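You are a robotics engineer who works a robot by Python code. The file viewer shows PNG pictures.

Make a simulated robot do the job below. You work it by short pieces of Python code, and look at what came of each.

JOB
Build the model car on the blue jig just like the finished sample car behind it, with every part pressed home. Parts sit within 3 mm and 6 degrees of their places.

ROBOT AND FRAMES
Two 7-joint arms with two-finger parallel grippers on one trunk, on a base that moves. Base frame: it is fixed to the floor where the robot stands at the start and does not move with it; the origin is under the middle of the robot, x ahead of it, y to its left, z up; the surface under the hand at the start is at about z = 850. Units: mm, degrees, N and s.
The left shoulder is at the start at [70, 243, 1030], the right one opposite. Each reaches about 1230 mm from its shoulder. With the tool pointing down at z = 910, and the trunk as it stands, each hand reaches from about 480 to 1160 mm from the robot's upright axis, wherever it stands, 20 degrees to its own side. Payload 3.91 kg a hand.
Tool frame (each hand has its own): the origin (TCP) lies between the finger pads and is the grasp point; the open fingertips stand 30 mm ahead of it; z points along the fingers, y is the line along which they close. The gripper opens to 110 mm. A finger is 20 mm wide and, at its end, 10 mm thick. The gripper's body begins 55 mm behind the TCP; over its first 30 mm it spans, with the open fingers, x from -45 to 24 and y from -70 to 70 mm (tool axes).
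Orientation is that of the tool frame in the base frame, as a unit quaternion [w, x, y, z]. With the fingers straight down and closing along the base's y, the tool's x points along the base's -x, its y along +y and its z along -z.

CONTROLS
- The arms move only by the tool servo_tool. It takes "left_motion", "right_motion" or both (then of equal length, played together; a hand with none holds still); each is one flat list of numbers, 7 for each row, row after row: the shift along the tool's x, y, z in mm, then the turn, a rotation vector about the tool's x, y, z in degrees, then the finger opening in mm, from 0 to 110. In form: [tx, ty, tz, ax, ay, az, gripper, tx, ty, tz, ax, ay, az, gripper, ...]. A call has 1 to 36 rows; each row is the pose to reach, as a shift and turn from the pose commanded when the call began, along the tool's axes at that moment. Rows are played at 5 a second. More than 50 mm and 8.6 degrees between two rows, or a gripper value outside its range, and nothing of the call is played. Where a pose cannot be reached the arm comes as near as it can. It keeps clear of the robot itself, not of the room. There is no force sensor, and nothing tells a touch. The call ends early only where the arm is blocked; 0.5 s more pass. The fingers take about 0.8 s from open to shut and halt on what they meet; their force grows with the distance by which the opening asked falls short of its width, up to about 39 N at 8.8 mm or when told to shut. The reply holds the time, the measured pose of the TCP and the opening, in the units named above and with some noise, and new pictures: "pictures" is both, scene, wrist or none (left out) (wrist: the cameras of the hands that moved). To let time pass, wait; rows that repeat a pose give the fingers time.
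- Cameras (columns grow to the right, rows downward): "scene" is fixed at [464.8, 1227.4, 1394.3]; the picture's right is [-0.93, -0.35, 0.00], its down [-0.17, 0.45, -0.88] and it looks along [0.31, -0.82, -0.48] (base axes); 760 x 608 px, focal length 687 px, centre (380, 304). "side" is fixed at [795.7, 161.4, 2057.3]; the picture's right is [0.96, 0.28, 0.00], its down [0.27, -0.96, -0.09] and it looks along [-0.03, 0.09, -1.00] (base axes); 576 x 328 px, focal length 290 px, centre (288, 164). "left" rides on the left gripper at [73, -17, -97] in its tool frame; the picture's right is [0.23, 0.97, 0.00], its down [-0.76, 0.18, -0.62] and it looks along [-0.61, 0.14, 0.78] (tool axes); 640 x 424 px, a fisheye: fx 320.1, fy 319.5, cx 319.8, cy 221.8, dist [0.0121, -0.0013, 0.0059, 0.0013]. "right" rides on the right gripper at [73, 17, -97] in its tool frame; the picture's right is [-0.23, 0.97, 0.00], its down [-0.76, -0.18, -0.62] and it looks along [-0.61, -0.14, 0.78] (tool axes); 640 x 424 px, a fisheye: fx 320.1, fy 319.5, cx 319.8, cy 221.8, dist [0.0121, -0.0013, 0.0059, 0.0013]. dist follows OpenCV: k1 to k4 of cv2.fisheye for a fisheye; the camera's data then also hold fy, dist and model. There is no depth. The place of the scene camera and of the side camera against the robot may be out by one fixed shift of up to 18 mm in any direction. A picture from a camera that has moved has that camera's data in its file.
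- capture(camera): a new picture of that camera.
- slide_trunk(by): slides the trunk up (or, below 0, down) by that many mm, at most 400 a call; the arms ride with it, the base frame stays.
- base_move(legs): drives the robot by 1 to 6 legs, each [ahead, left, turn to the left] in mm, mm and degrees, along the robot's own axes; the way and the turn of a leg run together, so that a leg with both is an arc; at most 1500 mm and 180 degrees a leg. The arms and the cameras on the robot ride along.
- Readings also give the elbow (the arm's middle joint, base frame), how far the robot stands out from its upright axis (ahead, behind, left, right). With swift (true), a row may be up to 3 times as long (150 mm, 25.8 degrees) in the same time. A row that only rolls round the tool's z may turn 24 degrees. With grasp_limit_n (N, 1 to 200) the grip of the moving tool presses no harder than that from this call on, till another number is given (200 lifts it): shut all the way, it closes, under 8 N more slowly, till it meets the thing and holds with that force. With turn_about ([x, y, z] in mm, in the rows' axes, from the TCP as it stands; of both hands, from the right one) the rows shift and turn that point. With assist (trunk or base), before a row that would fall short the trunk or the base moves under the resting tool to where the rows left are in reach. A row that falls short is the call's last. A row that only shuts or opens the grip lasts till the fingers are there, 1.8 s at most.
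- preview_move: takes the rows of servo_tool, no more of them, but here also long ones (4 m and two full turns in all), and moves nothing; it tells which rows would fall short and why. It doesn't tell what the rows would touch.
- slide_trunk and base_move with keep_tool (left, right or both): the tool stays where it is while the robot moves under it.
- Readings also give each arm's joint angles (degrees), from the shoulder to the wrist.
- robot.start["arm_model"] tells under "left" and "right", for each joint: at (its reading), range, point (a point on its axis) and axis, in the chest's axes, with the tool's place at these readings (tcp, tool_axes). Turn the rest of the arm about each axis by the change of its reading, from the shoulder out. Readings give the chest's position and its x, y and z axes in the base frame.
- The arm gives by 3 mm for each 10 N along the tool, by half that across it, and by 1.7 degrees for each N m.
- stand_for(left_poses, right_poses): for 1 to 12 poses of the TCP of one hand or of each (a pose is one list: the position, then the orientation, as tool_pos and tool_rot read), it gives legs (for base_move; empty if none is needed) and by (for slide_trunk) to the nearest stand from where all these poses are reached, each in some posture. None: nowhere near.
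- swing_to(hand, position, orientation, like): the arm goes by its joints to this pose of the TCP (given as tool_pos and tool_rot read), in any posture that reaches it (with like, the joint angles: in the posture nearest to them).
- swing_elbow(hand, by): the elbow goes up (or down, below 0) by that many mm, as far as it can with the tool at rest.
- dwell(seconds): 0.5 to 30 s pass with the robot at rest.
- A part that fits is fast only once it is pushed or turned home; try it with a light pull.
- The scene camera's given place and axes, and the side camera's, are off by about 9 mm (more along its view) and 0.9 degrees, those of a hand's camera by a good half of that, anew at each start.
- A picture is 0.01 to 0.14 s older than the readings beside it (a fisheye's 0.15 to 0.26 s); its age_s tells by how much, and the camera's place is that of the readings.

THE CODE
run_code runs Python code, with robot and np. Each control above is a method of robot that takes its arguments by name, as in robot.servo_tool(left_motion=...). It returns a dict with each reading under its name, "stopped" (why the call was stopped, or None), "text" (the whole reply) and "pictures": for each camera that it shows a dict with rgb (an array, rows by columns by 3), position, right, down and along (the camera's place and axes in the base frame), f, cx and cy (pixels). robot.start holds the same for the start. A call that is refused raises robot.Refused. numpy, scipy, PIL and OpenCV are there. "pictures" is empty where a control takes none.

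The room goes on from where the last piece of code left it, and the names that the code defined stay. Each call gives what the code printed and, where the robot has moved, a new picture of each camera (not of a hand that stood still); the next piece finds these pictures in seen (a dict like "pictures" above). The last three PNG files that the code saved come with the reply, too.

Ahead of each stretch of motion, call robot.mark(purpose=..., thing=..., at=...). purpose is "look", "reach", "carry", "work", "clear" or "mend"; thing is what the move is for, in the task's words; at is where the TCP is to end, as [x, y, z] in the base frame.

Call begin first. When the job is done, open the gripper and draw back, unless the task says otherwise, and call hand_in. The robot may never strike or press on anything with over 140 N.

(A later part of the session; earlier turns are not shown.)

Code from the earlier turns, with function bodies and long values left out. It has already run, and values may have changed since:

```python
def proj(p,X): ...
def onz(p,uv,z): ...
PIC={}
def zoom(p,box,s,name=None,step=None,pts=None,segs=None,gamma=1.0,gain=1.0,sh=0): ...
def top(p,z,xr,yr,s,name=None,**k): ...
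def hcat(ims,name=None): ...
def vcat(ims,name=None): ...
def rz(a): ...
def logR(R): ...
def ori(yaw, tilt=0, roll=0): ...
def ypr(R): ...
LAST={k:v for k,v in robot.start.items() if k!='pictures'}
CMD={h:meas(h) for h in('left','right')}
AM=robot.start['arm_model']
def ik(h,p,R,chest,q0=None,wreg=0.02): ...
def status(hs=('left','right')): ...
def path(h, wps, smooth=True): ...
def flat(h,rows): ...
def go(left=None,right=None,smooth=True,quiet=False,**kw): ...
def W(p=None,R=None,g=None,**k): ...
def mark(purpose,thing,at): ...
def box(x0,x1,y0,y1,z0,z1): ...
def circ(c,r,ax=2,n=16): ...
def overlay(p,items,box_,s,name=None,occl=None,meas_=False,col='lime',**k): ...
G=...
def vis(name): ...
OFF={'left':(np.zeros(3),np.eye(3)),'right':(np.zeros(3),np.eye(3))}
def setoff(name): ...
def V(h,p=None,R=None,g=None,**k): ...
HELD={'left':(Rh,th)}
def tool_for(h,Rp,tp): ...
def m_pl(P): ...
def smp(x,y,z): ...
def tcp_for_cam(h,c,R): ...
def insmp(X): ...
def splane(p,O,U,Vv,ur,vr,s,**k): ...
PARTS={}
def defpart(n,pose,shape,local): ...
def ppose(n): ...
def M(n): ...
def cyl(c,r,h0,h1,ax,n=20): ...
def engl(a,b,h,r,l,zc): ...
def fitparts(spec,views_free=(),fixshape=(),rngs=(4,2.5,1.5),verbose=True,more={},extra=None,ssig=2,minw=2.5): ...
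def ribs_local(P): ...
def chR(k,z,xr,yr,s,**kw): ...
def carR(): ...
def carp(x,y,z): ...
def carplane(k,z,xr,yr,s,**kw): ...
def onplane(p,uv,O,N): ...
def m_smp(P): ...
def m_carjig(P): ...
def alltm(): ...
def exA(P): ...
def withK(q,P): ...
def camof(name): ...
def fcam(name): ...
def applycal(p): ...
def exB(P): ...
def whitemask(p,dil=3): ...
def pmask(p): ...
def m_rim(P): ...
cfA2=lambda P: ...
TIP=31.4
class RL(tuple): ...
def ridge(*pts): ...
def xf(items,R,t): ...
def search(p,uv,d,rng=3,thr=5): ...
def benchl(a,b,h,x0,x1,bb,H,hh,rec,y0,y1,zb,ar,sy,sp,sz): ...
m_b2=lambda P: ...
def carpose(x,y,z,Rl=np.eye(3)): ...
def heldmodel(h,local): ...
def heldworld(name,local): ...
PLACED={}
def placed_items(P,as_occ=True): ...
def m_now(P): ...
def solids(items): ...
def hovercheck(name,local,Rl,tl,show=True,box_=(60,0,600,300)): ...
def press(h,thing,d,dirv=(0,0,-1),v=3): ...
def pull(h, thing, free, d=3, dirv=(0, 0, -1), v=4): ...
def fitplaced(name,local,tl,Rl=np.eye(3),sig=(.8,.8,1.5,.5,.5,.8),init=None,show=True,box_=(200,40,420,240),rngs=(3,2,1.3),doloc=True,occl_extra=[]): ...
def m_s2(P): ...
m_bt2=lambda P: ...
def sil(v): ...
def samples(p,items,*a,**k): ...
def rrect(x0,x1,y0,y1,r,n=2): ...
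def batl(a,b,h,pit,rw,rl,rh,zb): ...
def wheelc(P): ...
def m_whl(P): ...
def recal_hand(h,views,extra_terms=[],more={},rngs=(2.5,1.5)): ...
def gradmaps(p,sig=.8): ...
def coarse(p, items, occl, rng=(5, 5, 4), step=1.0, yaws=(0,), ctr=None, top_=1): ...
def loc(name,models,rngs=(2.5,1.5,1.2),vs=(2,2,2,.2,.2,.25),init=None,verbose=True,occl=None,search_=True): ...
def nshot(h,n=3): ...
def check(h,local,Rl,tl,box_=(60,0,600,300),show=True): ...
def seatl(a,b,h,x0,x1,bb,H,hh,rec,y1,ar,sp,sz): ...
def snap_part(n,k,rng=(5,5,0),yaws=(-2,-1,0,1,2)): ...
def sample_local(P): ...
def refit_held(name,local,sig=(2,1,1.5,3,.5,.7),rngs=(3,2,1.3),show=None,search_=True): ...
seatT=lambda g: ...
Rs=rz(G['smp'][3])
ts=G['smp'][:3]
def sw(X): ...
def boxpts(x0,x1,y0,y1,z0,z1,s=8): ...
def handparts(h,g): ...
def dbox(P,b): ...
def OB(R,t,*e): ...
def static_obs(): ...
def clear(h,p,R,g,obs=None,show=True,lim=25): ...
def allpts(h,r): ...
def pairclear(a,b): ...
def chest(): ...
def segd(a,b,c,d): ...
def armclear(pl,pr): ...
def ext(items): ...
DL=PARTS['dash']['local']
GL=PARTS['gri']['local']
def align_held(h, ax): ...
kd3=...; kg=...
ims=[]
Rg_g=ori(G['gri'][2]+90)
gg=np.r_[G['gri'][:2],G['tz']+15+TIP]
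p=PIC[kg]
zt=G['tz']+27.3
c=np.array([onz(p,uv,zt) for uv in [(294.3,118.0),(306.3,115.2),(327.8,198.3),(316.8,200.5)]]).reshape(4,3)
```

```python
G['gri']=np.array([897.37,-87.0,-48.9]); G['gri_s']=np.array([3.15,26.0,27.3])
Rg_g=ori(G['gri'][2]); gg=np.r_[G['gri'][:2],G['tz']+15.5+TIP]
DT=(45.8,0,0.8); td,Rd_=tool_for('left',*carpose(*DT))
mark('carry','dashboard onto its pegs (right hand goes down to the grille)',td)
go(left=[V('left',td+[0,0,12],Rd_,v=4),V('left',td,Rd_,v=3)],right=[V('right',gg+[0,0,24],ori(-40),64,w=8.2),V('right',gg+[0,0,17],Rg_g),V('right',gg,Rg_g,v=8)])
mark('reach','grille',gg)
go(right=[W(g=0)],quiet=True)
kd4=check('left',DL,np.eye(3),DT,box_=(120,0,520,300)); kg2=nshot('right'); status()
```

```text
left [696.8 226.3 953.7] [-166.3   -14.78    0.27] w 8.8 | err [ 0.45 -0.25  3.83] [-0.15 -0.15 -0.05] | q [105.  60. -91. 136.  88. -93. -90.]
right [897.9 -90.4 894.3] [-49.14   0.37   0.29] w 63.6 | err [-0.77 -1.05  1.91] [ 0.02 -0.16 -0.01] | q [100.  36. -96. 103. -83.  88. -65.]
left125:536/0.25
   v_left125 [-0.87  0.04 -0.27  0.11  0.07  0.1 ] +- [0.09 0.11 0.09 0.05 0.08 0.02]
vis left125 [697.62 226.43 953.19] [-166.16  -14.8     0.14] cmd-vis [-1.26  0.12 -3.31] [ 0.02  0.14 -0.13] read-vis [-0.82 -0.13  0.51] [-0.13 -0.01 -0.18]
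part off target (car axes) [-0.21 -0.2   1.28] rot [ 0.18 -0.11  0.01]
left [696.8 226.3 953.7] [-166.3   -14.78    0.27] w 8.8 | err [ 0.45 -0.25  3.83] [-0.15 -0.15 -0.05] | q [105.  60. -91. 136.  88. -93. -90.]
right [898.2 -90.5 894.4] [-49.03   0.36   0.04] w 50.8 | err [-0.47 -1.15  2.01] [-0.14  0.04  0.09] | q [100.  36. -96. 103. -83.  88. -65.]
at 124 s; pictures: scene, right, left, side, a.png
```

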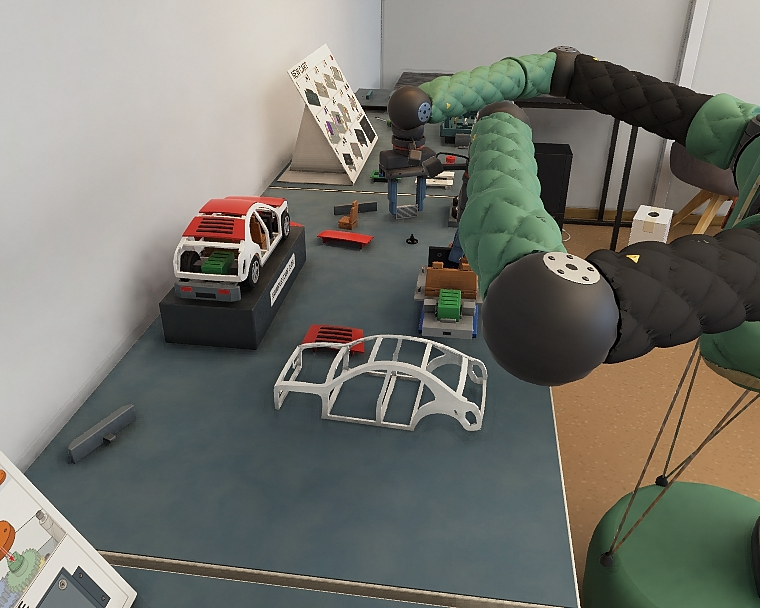

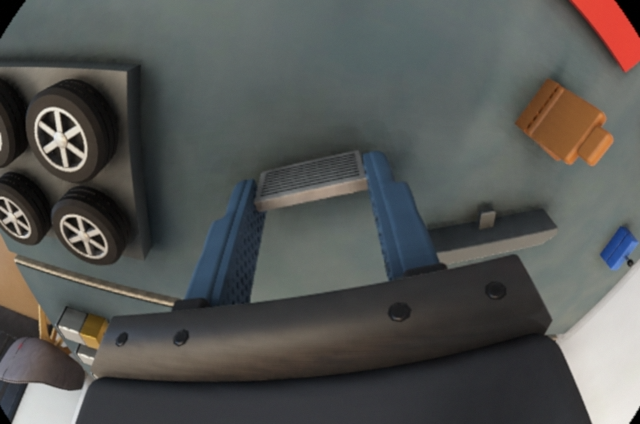

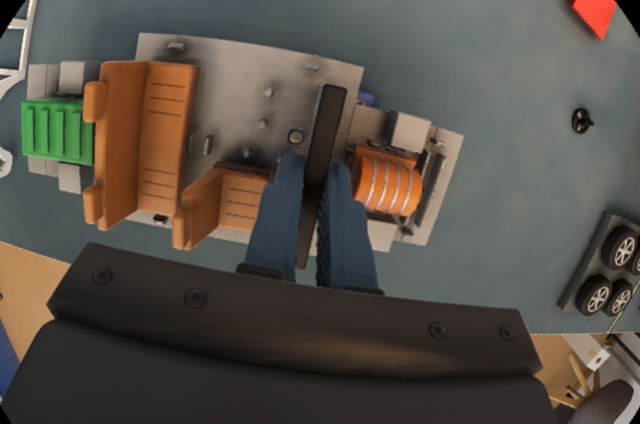

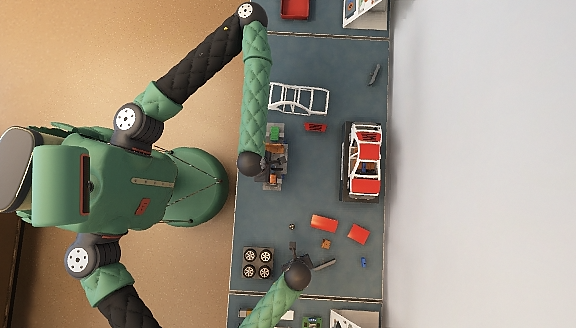

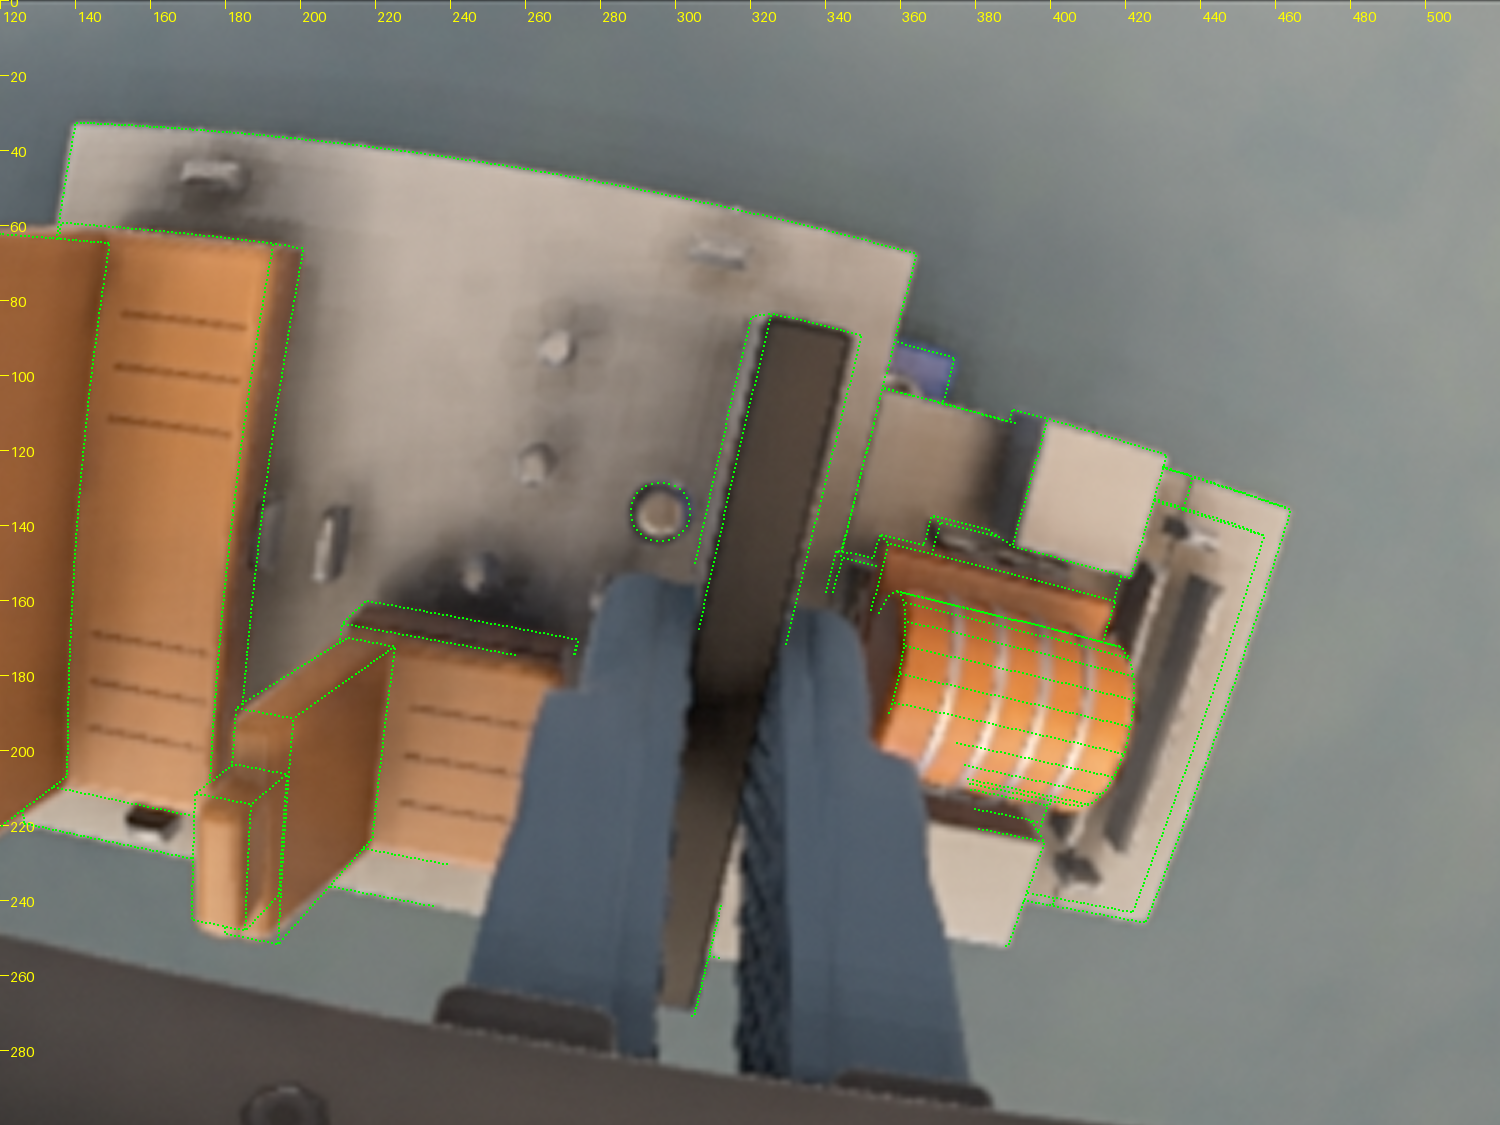

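```python
cd=CMD['left'][0].copy()
mark('work','dashboard: press home',td)
go(left=[W(cd+[0,0,-7.5],v=4),W(n=1)],quiet=True)
kd5=check('left',DL,np.eye(3),DT,show=False)
hcat([zoom(PIC[k],(270,60,400,290),4,gamma=.6) for k in (kd4,kd5)],'a.png')
loc(kg2,[m_whl,M('seatB'),M('con')],vs=(2,2,2,.15,.15,.2))
t,R=vis(kg2); Rp,tp_=ppose('gri'); HELD['right']=(R.T@Rp,R.T@(tp_-t)); print(HELD['right'])
im=refit_held(kg2,GL,show=(235,130,395,240),sig=(2,1,1.5,3,3,3)); im.save('b.png'); print(HELD['right'],logR(HELD['right'][0].T@(R.T@Rp)))
```

```text
left127:526/0.29
   v_left127 [ 0.02  0.02 -0.52  0.16 -0.02  0.09] +- [0.09 0.1  0.09 0.05 0.08 0.02]
vis left127 [697.82 226.22 952.94] [-166.18  -14.61    0.01] cmd-vis [ -1.47   0.32 -10.56] [-0.05 -0.08 -0.14] read-vis [-0.92 -0.02  0.56] [-0.23  0.   -0.19]
part off target (car axes) [-0.07 -0.22  1.  ] rot [-0.01  0.01  0.02]
right126:131/0.20 right126:132/0.50 right126:16/0.41
   v_right126 [0.44 4.67 0.14 0.2  0.3  0.05] +- [0.1  0.09 0.06 0.06 0.05 0.03]
vis right126 [898.15 -87.1  895.19] [-49.09   0.12   0.09] cmd-vis [ 0.52 -2.26 -2.8 ] [-0.07 -0.16 -0.03] read-vis [ 0.05 -3.4  -0.79] [-0.22 -0.12  0.06]
(array([[-1.,  0., -0.],
       [ 0.,  1.,  0.],
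       [ 0.,  0., -1.]]), array([ 0.68, -0.6 , 45.79]))
right126:122/0.14
   h [-0.57 -0.29  1.47  0.11  0.32 -0.04] +- [0.46 0.39 0.91 1.67 0.33 1.  ]
held [ 0.11 -0.88 47.26]
(array([[-1.  ,  0.  , -0.01],
       [ 0.  ,  1.  ,  0.  ],
       [ 0.01,  0.  , -1.  ]]), array([ 0.11, -0.88, 47.26])) [ 0.11 -0.32 -0.04]
at 125 s; pictures: scene, side, a.png, b.png
```

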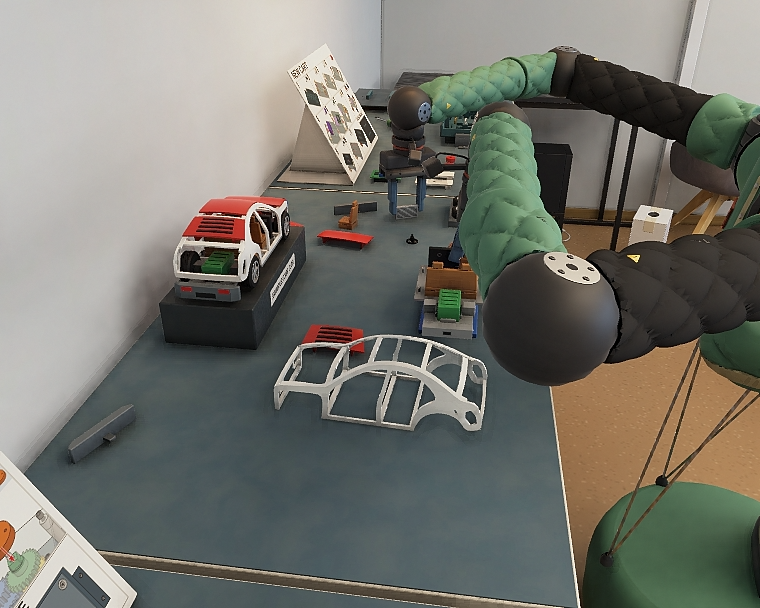

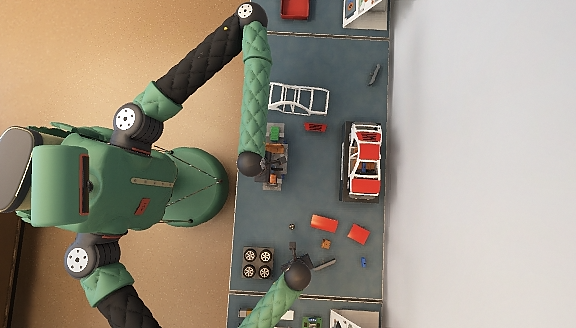

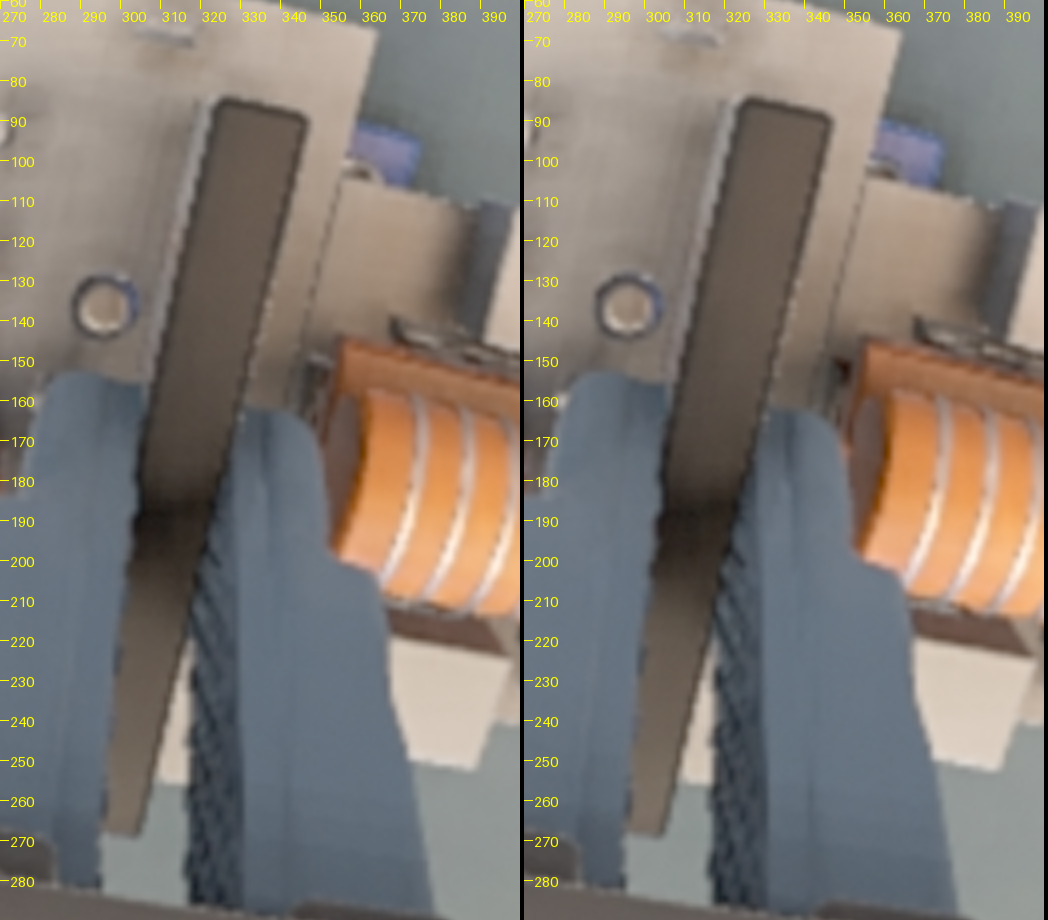

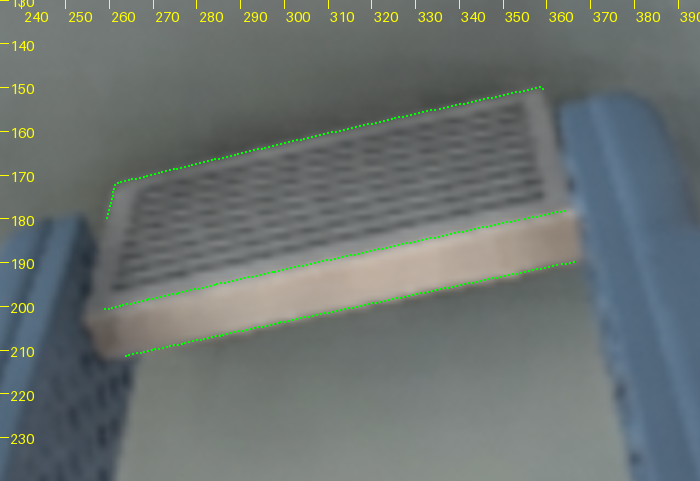

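```python
def flat(h,rows):
    p0,R0=CMD[h]; out=[]; pr=np.zeros(3)
    for p,R,g in rows:
        w=logR(R0.T@R); a=np.linalg.norm(w)
        if a>1e-6:
            w2=w*(a-360)/a
            if np.linalg.norm(w2-pr)<np.linalg.norm(w-pr): w=w2
        pr=w; out+=list(R0.T@(p-p0))+list(w)+[float(np.clip(g,0,110))]
    return [float(x) for x in out]
PLACED['dash']=(DL,np.eye(3),(45.75,-0.2,1.8))
HELD['right']=(HELD['right'][0],np.array([0.17,-0.1,47.1])); print(align_held('right',1))
GT=(109.0,0,0.1); tg,Rg=tool_for('right',*carpose(*GT,rz(180))); print(tg,ypr(Rg))
mark('clear','dashboard',td+[0,0,45])
go(left=[W(cd+[0,0,0.5],g=14,n=2),W(n=1)],quiet=True,smooth=False)
OFF['right']=(np.array([1.3,.8,-2.3]),np.eye(3))
cg=CMD['right'][0].copy()
Rp_=[W(cg+[0,0,45],ori(-55),v=18),W([860,-40,985],ori(-110),w=8.3),W([790,70,1005],ori(-180),w=8.3),W([730,155,990],ori(-245),w=8.3),V('right',tg+[0,0,22],Rg,v=12,w=8)]
Lp=[W(cd+[0,0,50],v=20),W([730,330,1060],ori(-140,5),34,v=30),W([750,345,1070],ori(-76.2,45),34,w=8.2)]
a=path('left',Lp); b=path('right',Rp_); pc=pairclear(a,b); print(pc,len(a),len(b)); print([ (clear('left',x[0],x[1],x[2],show=False,lim=60)+[(99,)])[0][0] for x in a])
n=max(len(a),len(b)); a+=[a[-1]]*(n-len(a)); b+=[b[-1]]*(n-len(b))
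print(robot.preview_move(left_motion=flat('left',a),right_motion=flat('right',b))['text'])
```

```text
[-0.2   0.    0.23]
[720.91 166.55 947.46] [103.8    0.42  -0.03]
[198, 199, 201, 210, 221, 230, 238, 240, 241, 244, 240, 235, 232, 221, 212, 205, 195, 176, 158, 142, 128, 115, 105, 97, 90, 86, 84, 82, 82] 17 29
[99, 99, 99, 99, 99, 99, 99, 99, 99, 99, 99, 99, 99, 99, 99, 99, 99]
every row is in reach
at 126 s; pictures: scene, left, side
```

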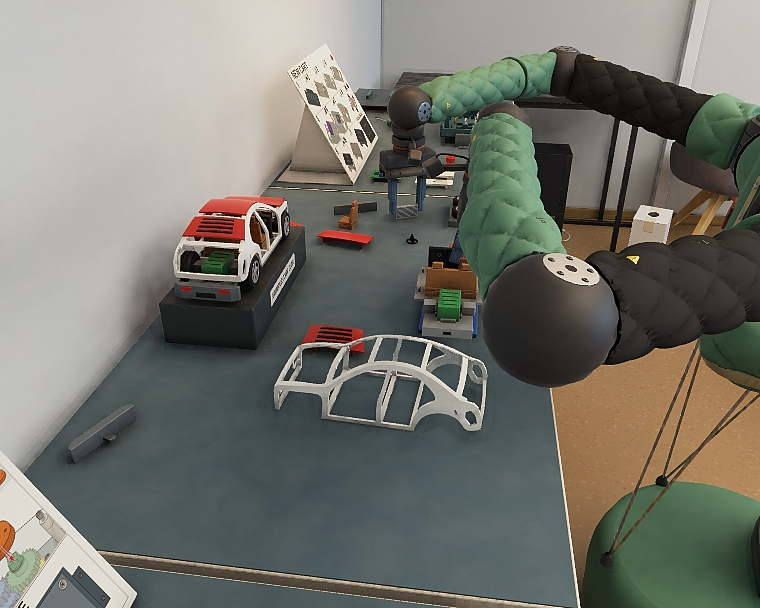

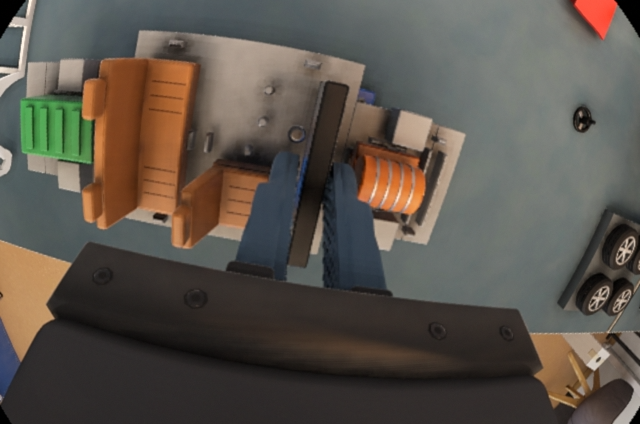

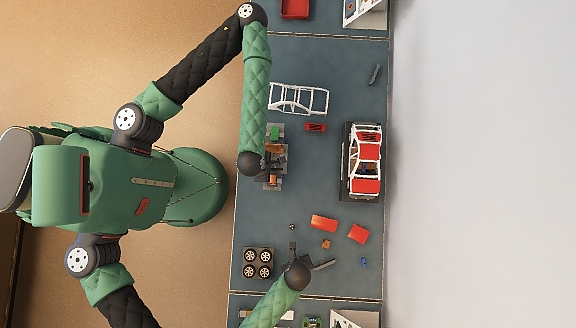

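```python
mark('carry','grille to its slot, fins forward',tg+[0,0,22])
go(left=Lp,right=Rp_)
kg3=check('right',GL,rz(180),GT,box_=(160,60,480,300)); kl2=nshot('left')
```

```text
left [ 748.9  346.2 1071.7] [-76.41  44.82   0.28] w 33.7 | err [-1.1  1.2  1.7] [ 0.22 -0.15 -0.01] | q [108.  79. -88. 119. 128. -68. -36.]
right [720.3 166.8 968. ] [104.06   0.39  -0.13] w 50.8 | err [-1.91 -0.55  0.84] [ 0.   -0.1   0.26] | q [ 124.   11. -109.  109.  -61.   69.  163.]
right128:173/0.31
   v_right128 [ 3.26 -2.56 -1.06  0.05 -0.05  0.61] +- [0.2  0.18 0.29 0.12 0.14 0.1 ]
vis right128 [721.85 165.43 968.29] [104.17   0.41   0.01] cmd-vis [ 0.37  1.92 -1.13] [ 0.02 -0.04 -0.38] read-vis [-0.85  1.67 -0.99] [ 0.02 -0.14 -0.53]
part off target (car axes) [ 1.33  0.62 20.83] rot [-0.04 -0.01  0.38]
at 133 s; pictures: scene, right, left, side, a.png
```

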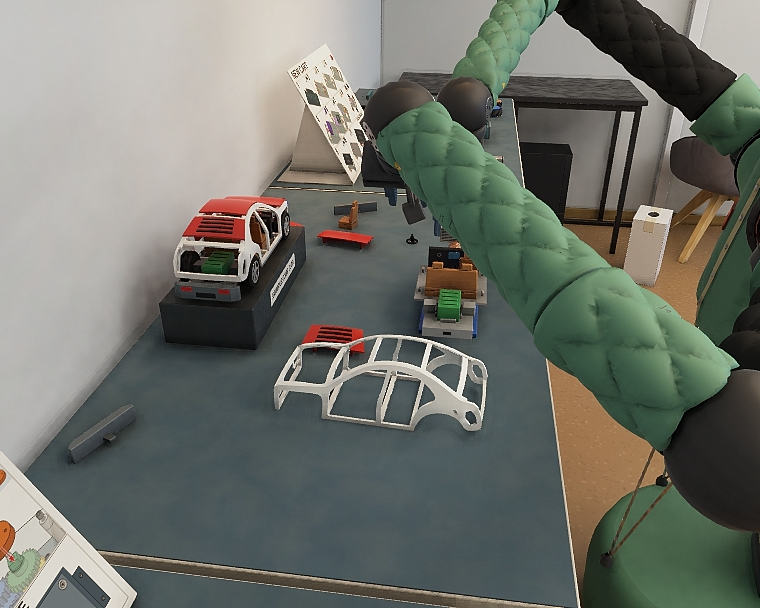

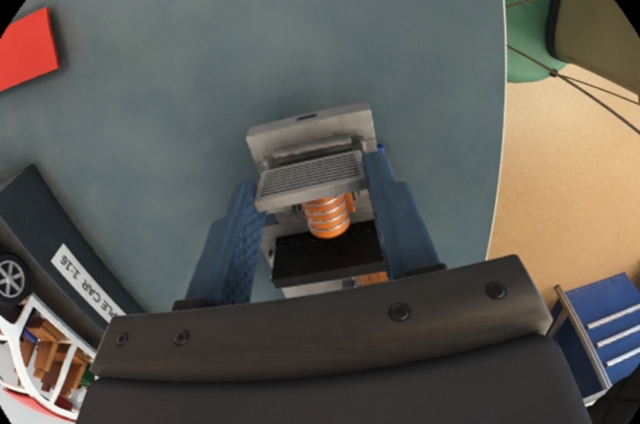

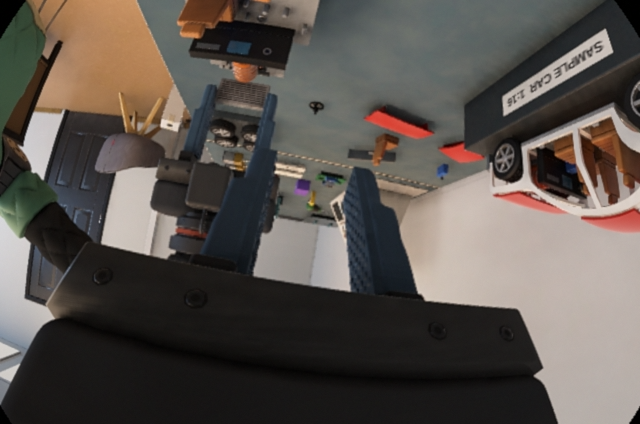

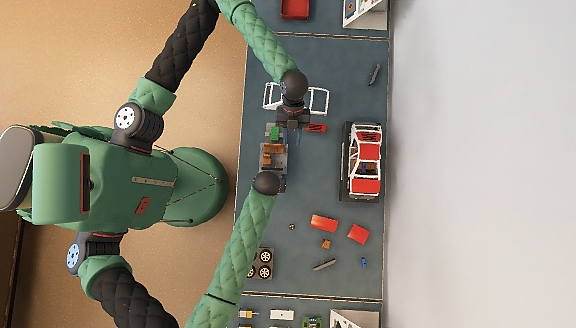

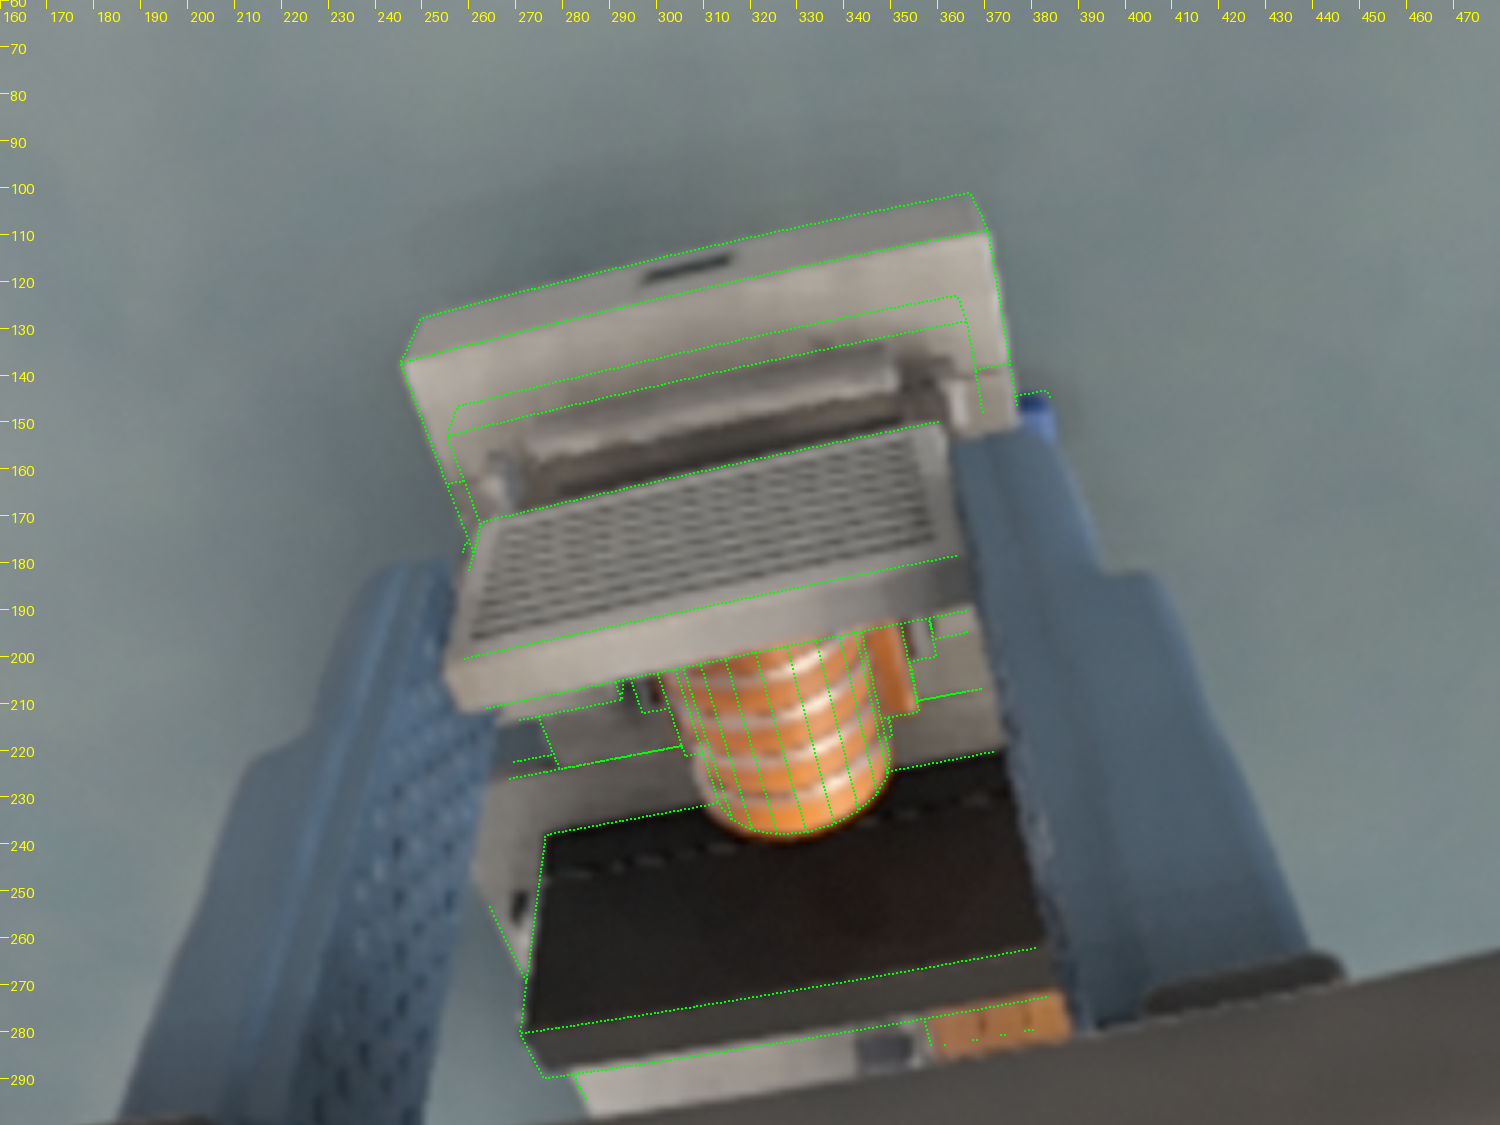

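```python
hcat([carplane(kg3,9.3,(95,130),(-35,35),12,gamma=.8,pts=[(109,-27),(109,27),(113.7,0),(104.3,0)]),carplane(kd3,9.3,(95,130),(-35,35),12,gamma=.8,pts=[(109,-27),(109,27),(113.7,0),(104.3,0)])],'b.png')
mark('carry','grille into its slot',tg)
go(right=[V('right',tg+[0,0,12],Rg,v=4),V('right',tg+[0,0,0.5],Rg,v=3)])
kg4=check('right',GL,rz(180),GT,box_=(160,60,480,300))
```

```text
right [719.6 168.2 947.1] [103.23   0.41   0.03] w 50.8 | err [-1.68 -0.27  0.27] [-0.04  0.1  -0.19] | q [ 123.   10. -111.  109.  -62.   68.  164.]
right130:139/0.24
   v_right130 [ 2.22 -2.2  -0.32 -0.05 -0.05  0.23] +- [0.14 0.15 0.24 0.13 0.14 0.1 ]
vis right130 [720.38 167.29 948.23] [103.46   0.45  -0.01] cmd-vis [ 0.9   1.19 -1.4 ] [-0.01 -0.06 -0.04] read-vis [-0.68  0.81 -1.13] [ 0.11  0.06 -0.23]
part off target (car axes) [-0.87 -0.35  0.77] rot [-0.02  0.03 -0.34]
at 136 s; pictures: scene, right, side, b.png, a.png
```

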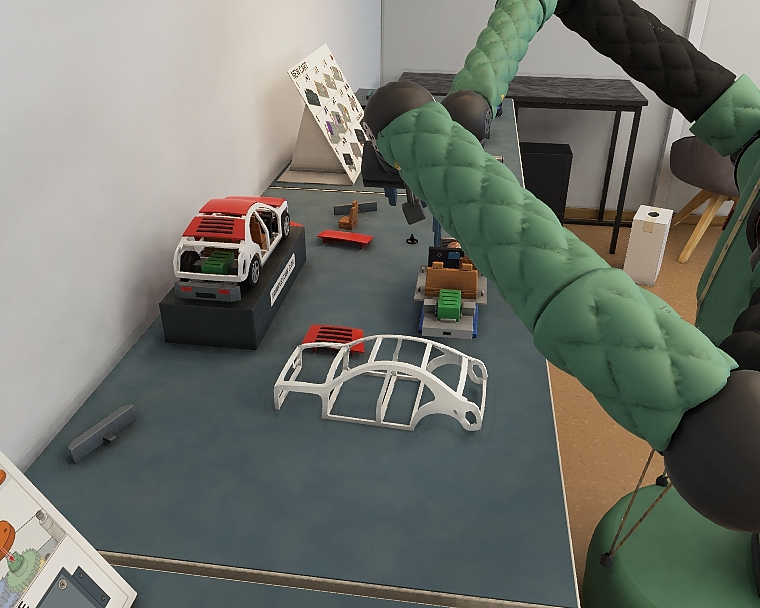

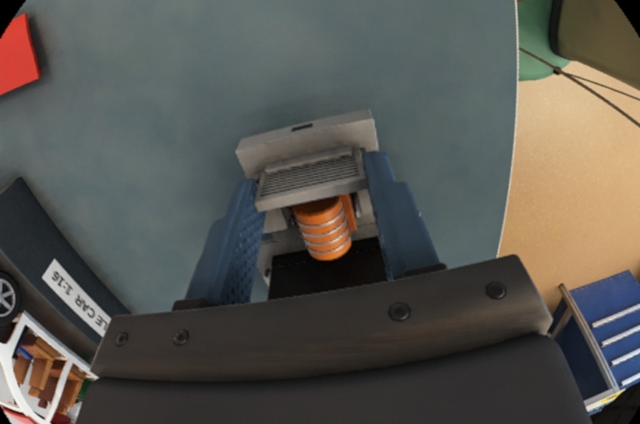

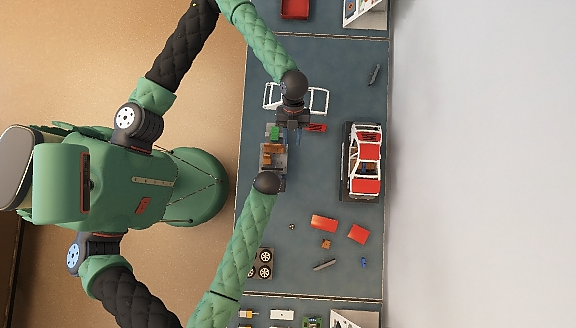

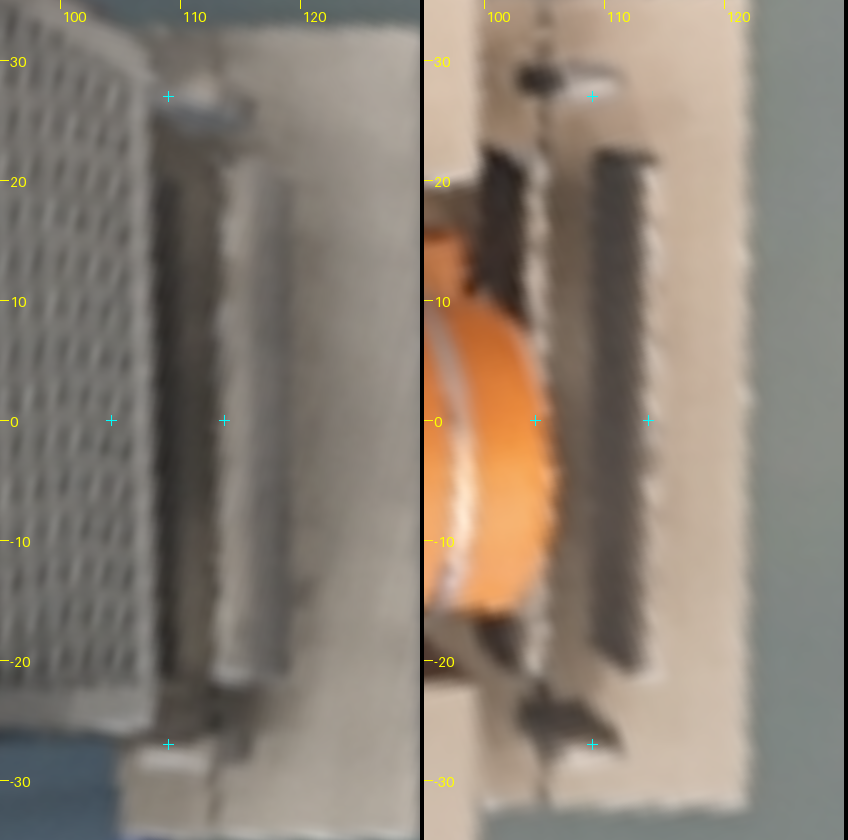

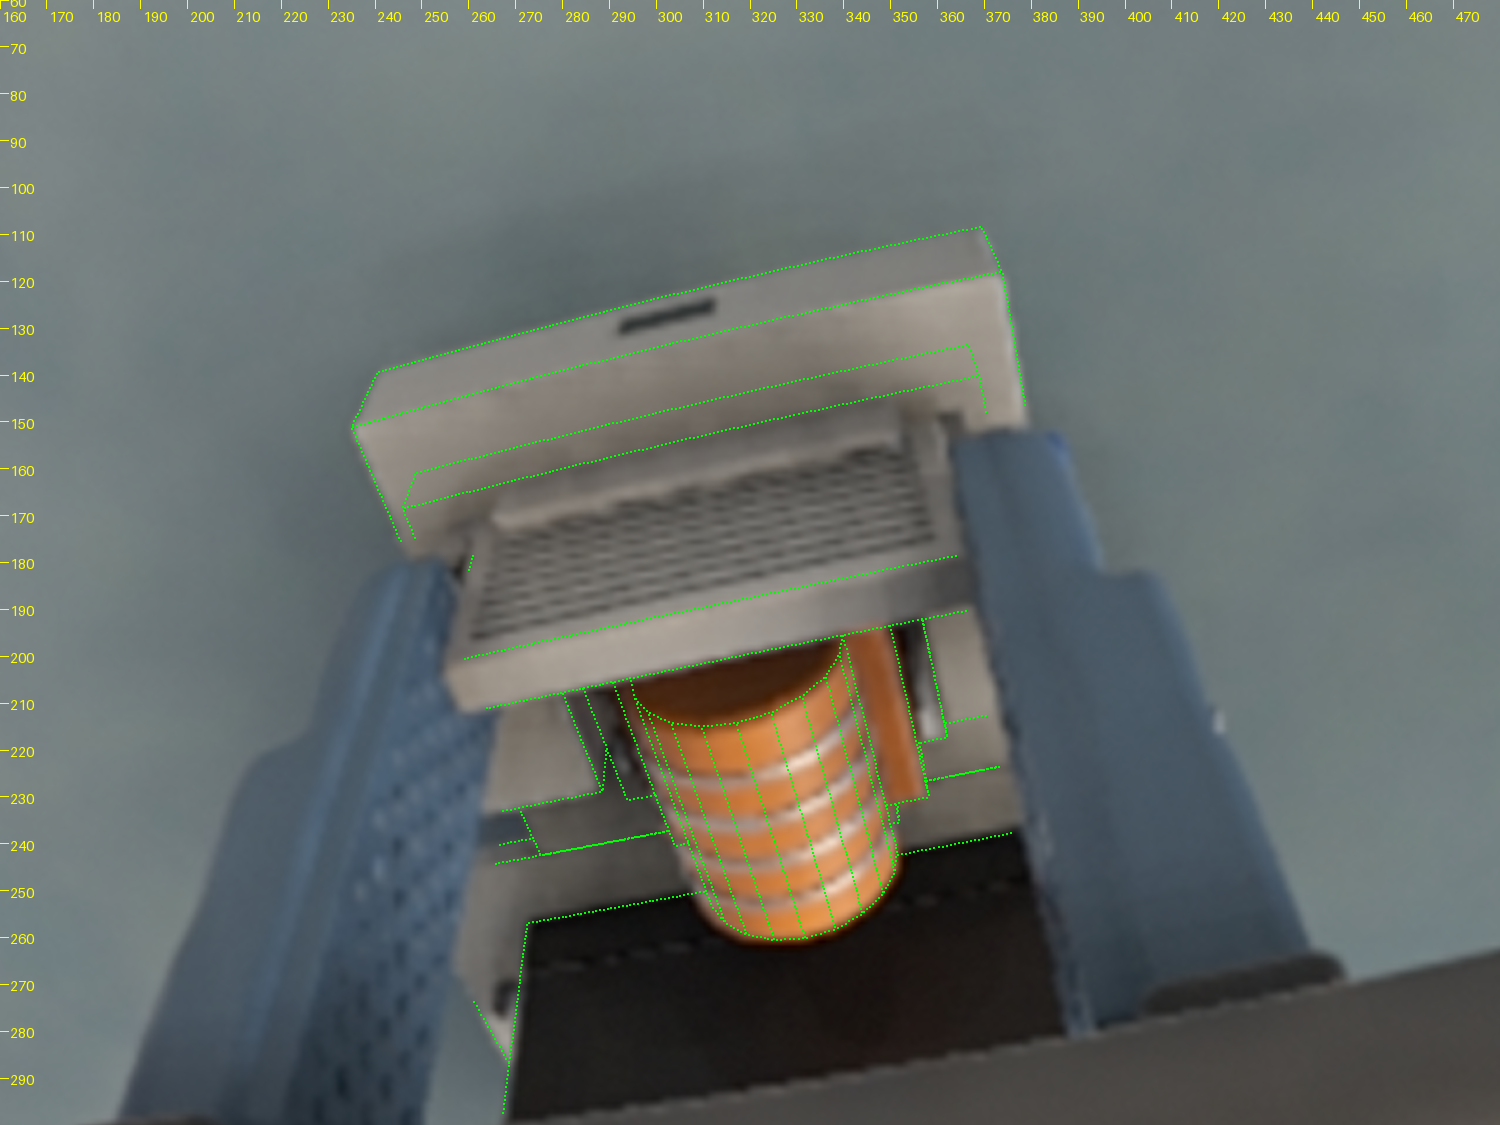

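```python
cg=CMD['right'][0].copy()
mark('work','grille: press home',tg)
go(right=[W(cg+[0,0,-8],v=4),W(n=1)],quiet=True)
kg5=check('right',GL,rz(180),GT,show=False)
X=np.array([[845,30,855.]]); ims=[]; L=[]
for k,p in PIC.items():
    uv=proj(p,X)[0]; H_,W_=p['rgb'].shape[:2]; dist=np.linalg.norm(p['position']-X[0])
    if 5<uv[0]<W_-5 and 5<uv[1]<H_-5 and p['f']/dist>0.9: L.append((k,uv.round(),round(p['f']/dist,2),(p['position']-X[0]).round()))
for l in L: print(l)
ks=['right7','right124','left123','left127','right120','left114','right6','right9']
ims=[top(PIC[k],851.5,(820,870),(5,55),7,gamma=.6) for k in ks]
vcat([hcat(ims[:4]),hcat(ims[4:])],'a.png')
```

```text
right131:143/0.22
   v_right131 [ 2.47 -2.34 -0.84 -0.04 -0.04  0.23] +- [0.13 0.15 0.23 0.13 0.14 0.1 ]
vis right131 [720.22 167.08 945.72] [103.42   0.6   -0.05] cmd-vis [ 1.07  1.39 -6.88] [-0.17 -0.06  0.  ] read-vis [-0.52  0.32 -0.22] [-0.05  0.06 -0.09]
part off target (car axes) [-0.84 -0.53 -1.75] rot [ 0.02  0.19 -0.38]
('right2', array([289., 141.]), np.float64(1.01), array([-135.,   -9.,  286.]))
('right3', array([289., 143.]), np.float64(1.02), array([-134.,  -10.,  284.]))
('right4', array([289., 142.]), np.float64(1.02), array([-133.,  -10.,  284.]))
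('right5', array([289., 142.]), np.float64(1.02), array([-133.,  -10.,  284.]))
('right6', array([289., 142.]), np.float64(1.02), array([-133.,   -9.,  284.]))
('right7', array([375., 245.]), np.float64(1.28), array([-174.,    8.,  180.]))
('right8', array([387., 295.]), np.float64(1.46), array([-176.,   12.,  131.]))
('right9', array([389., 294.]), np.float64(1.45), array([-176.,   13.,  133.]))
('right110', array([249., 203.]), np.float64(1.36), array([-120.,   77.,  187.]))
('right112', array([235., 253.]), np.float64(1.65), array([-119.,   76.,  134.]))
('left118', array([445., 317.]), np.float64(1.08), array([160., 147., 200.]))
('right119', array([155., 250.]), np.float64(0.94), array([-210.,  165.,  210.]))
('right120', array([147., 270.]), np.float64(0.98), array([-212.,  167.,  186.]))
('left121', array([458., 347.]), np.float64(1.19), array([162., 144., 159.]))
('right122', array([146., 271.]), np.float64(0.98), array([-211.,  166.,  185.]))
('left123', array([569., 120.]), np.float64(0.95), array([-104.,  219.,  233.]))
('right124', array([500., 164.]), np.float64(1.37), array([ -19., -153.,  175.]))
('left125', array([585., 122.]), np.float64(0.99), array([-106.,  220.,  212.]))
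('left127', array([586., 122.]), np.float64(0.99), array([-106.,  220.,  212.]))
at 137 s; pictures: scene, side, a.png
```

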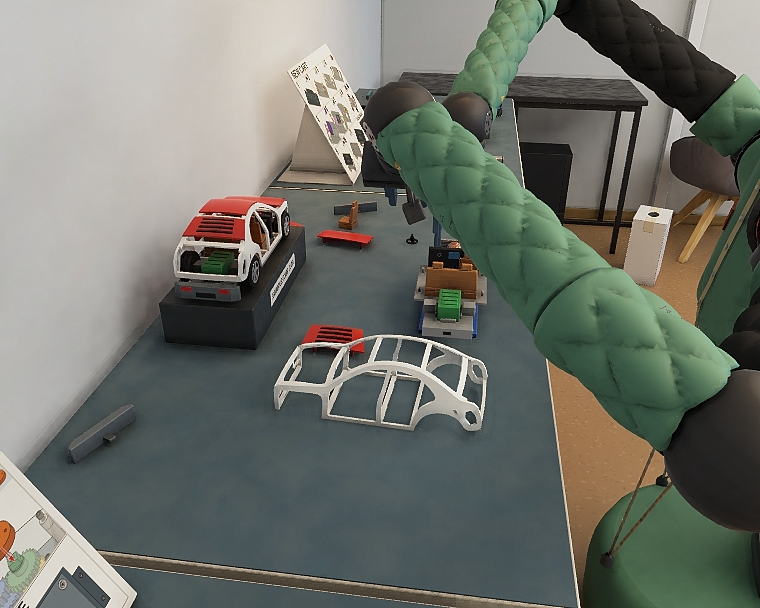

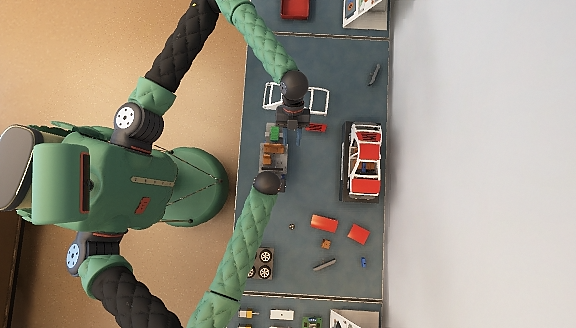

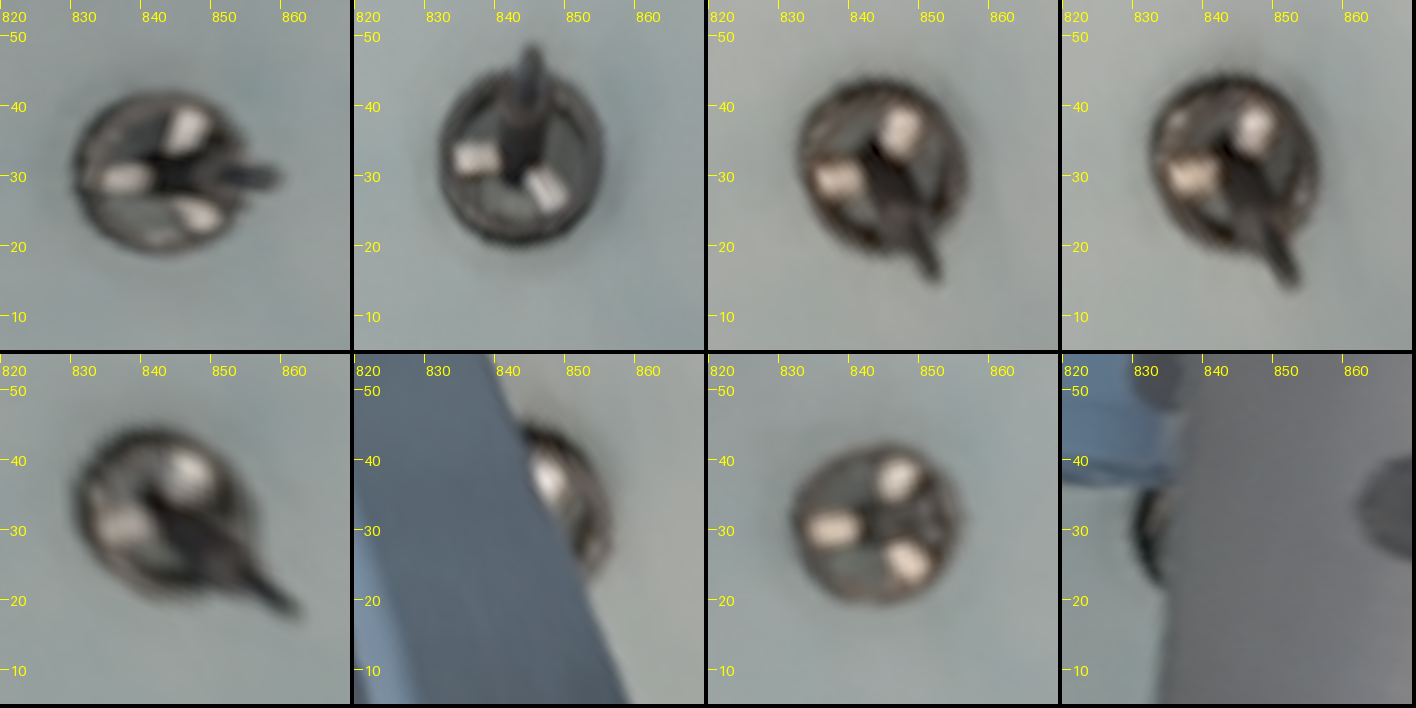

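```python
PLACED['gri']=(GL,np.eye(3),(108.5,-0.3,0.))
def swl(R_,t_,rh,hh,rp,hp):
    s=[sil(cyl((0,0),R_,0.6,t_-.6,2,24)),sil(cyl((0,0),rh,t_,hh,2,12)),sil(cyl((0,0),rp,hh,hp,2,10))]
    return s
def spokes(z0=1.,z1=2.8): return sum([xf([box(3.3,8.8,-1.9,1.9,z0,z1)],rz(a),np.zeros(3)) for a in(0,120,240)],[])
defpart('sw',[843.7,31.5,184],[11.6,3.2,3.3,11,1.5,18],swl)
SWL=PARTS['sw']['local']
hcat([zoom(PIC[k],(240,140,380,225),5) for k in(kg4,kg5)],'c.png')
# sample
ims=[]
for k in ('leftA','leftB'):
    c=proj(PIC[k],np.array([sw([34,24,30])]))[0]; b=(c[0]-22,c[1]-22,c[0]+22,c[1]+22); col=[zoom(PIC[k],b,11,gamma=.5,gain=1.2)]
    for a in(0,180):
        Rl=np.array([[0,0,1],[0,-1,0],[1,0,0.]])@rz(a)
        col.append(overlay(PIC[k],xf(xf([circ((0,0,1.6),11.6,n=24),circ((0,0,1.6),8.8,n=24)]+spokes()+[cyl((0,0),3.3,0,11,2,8)],Rl,np.array([30.3,24.6,29.])),Rs,ts),b,11,gamma=.5,gain=1.2,occl=[]))
    ims.append(hcat(col))
vcat(ims,'a.png')
```

```text
at 137 s; pictures: c.png, a.png
```

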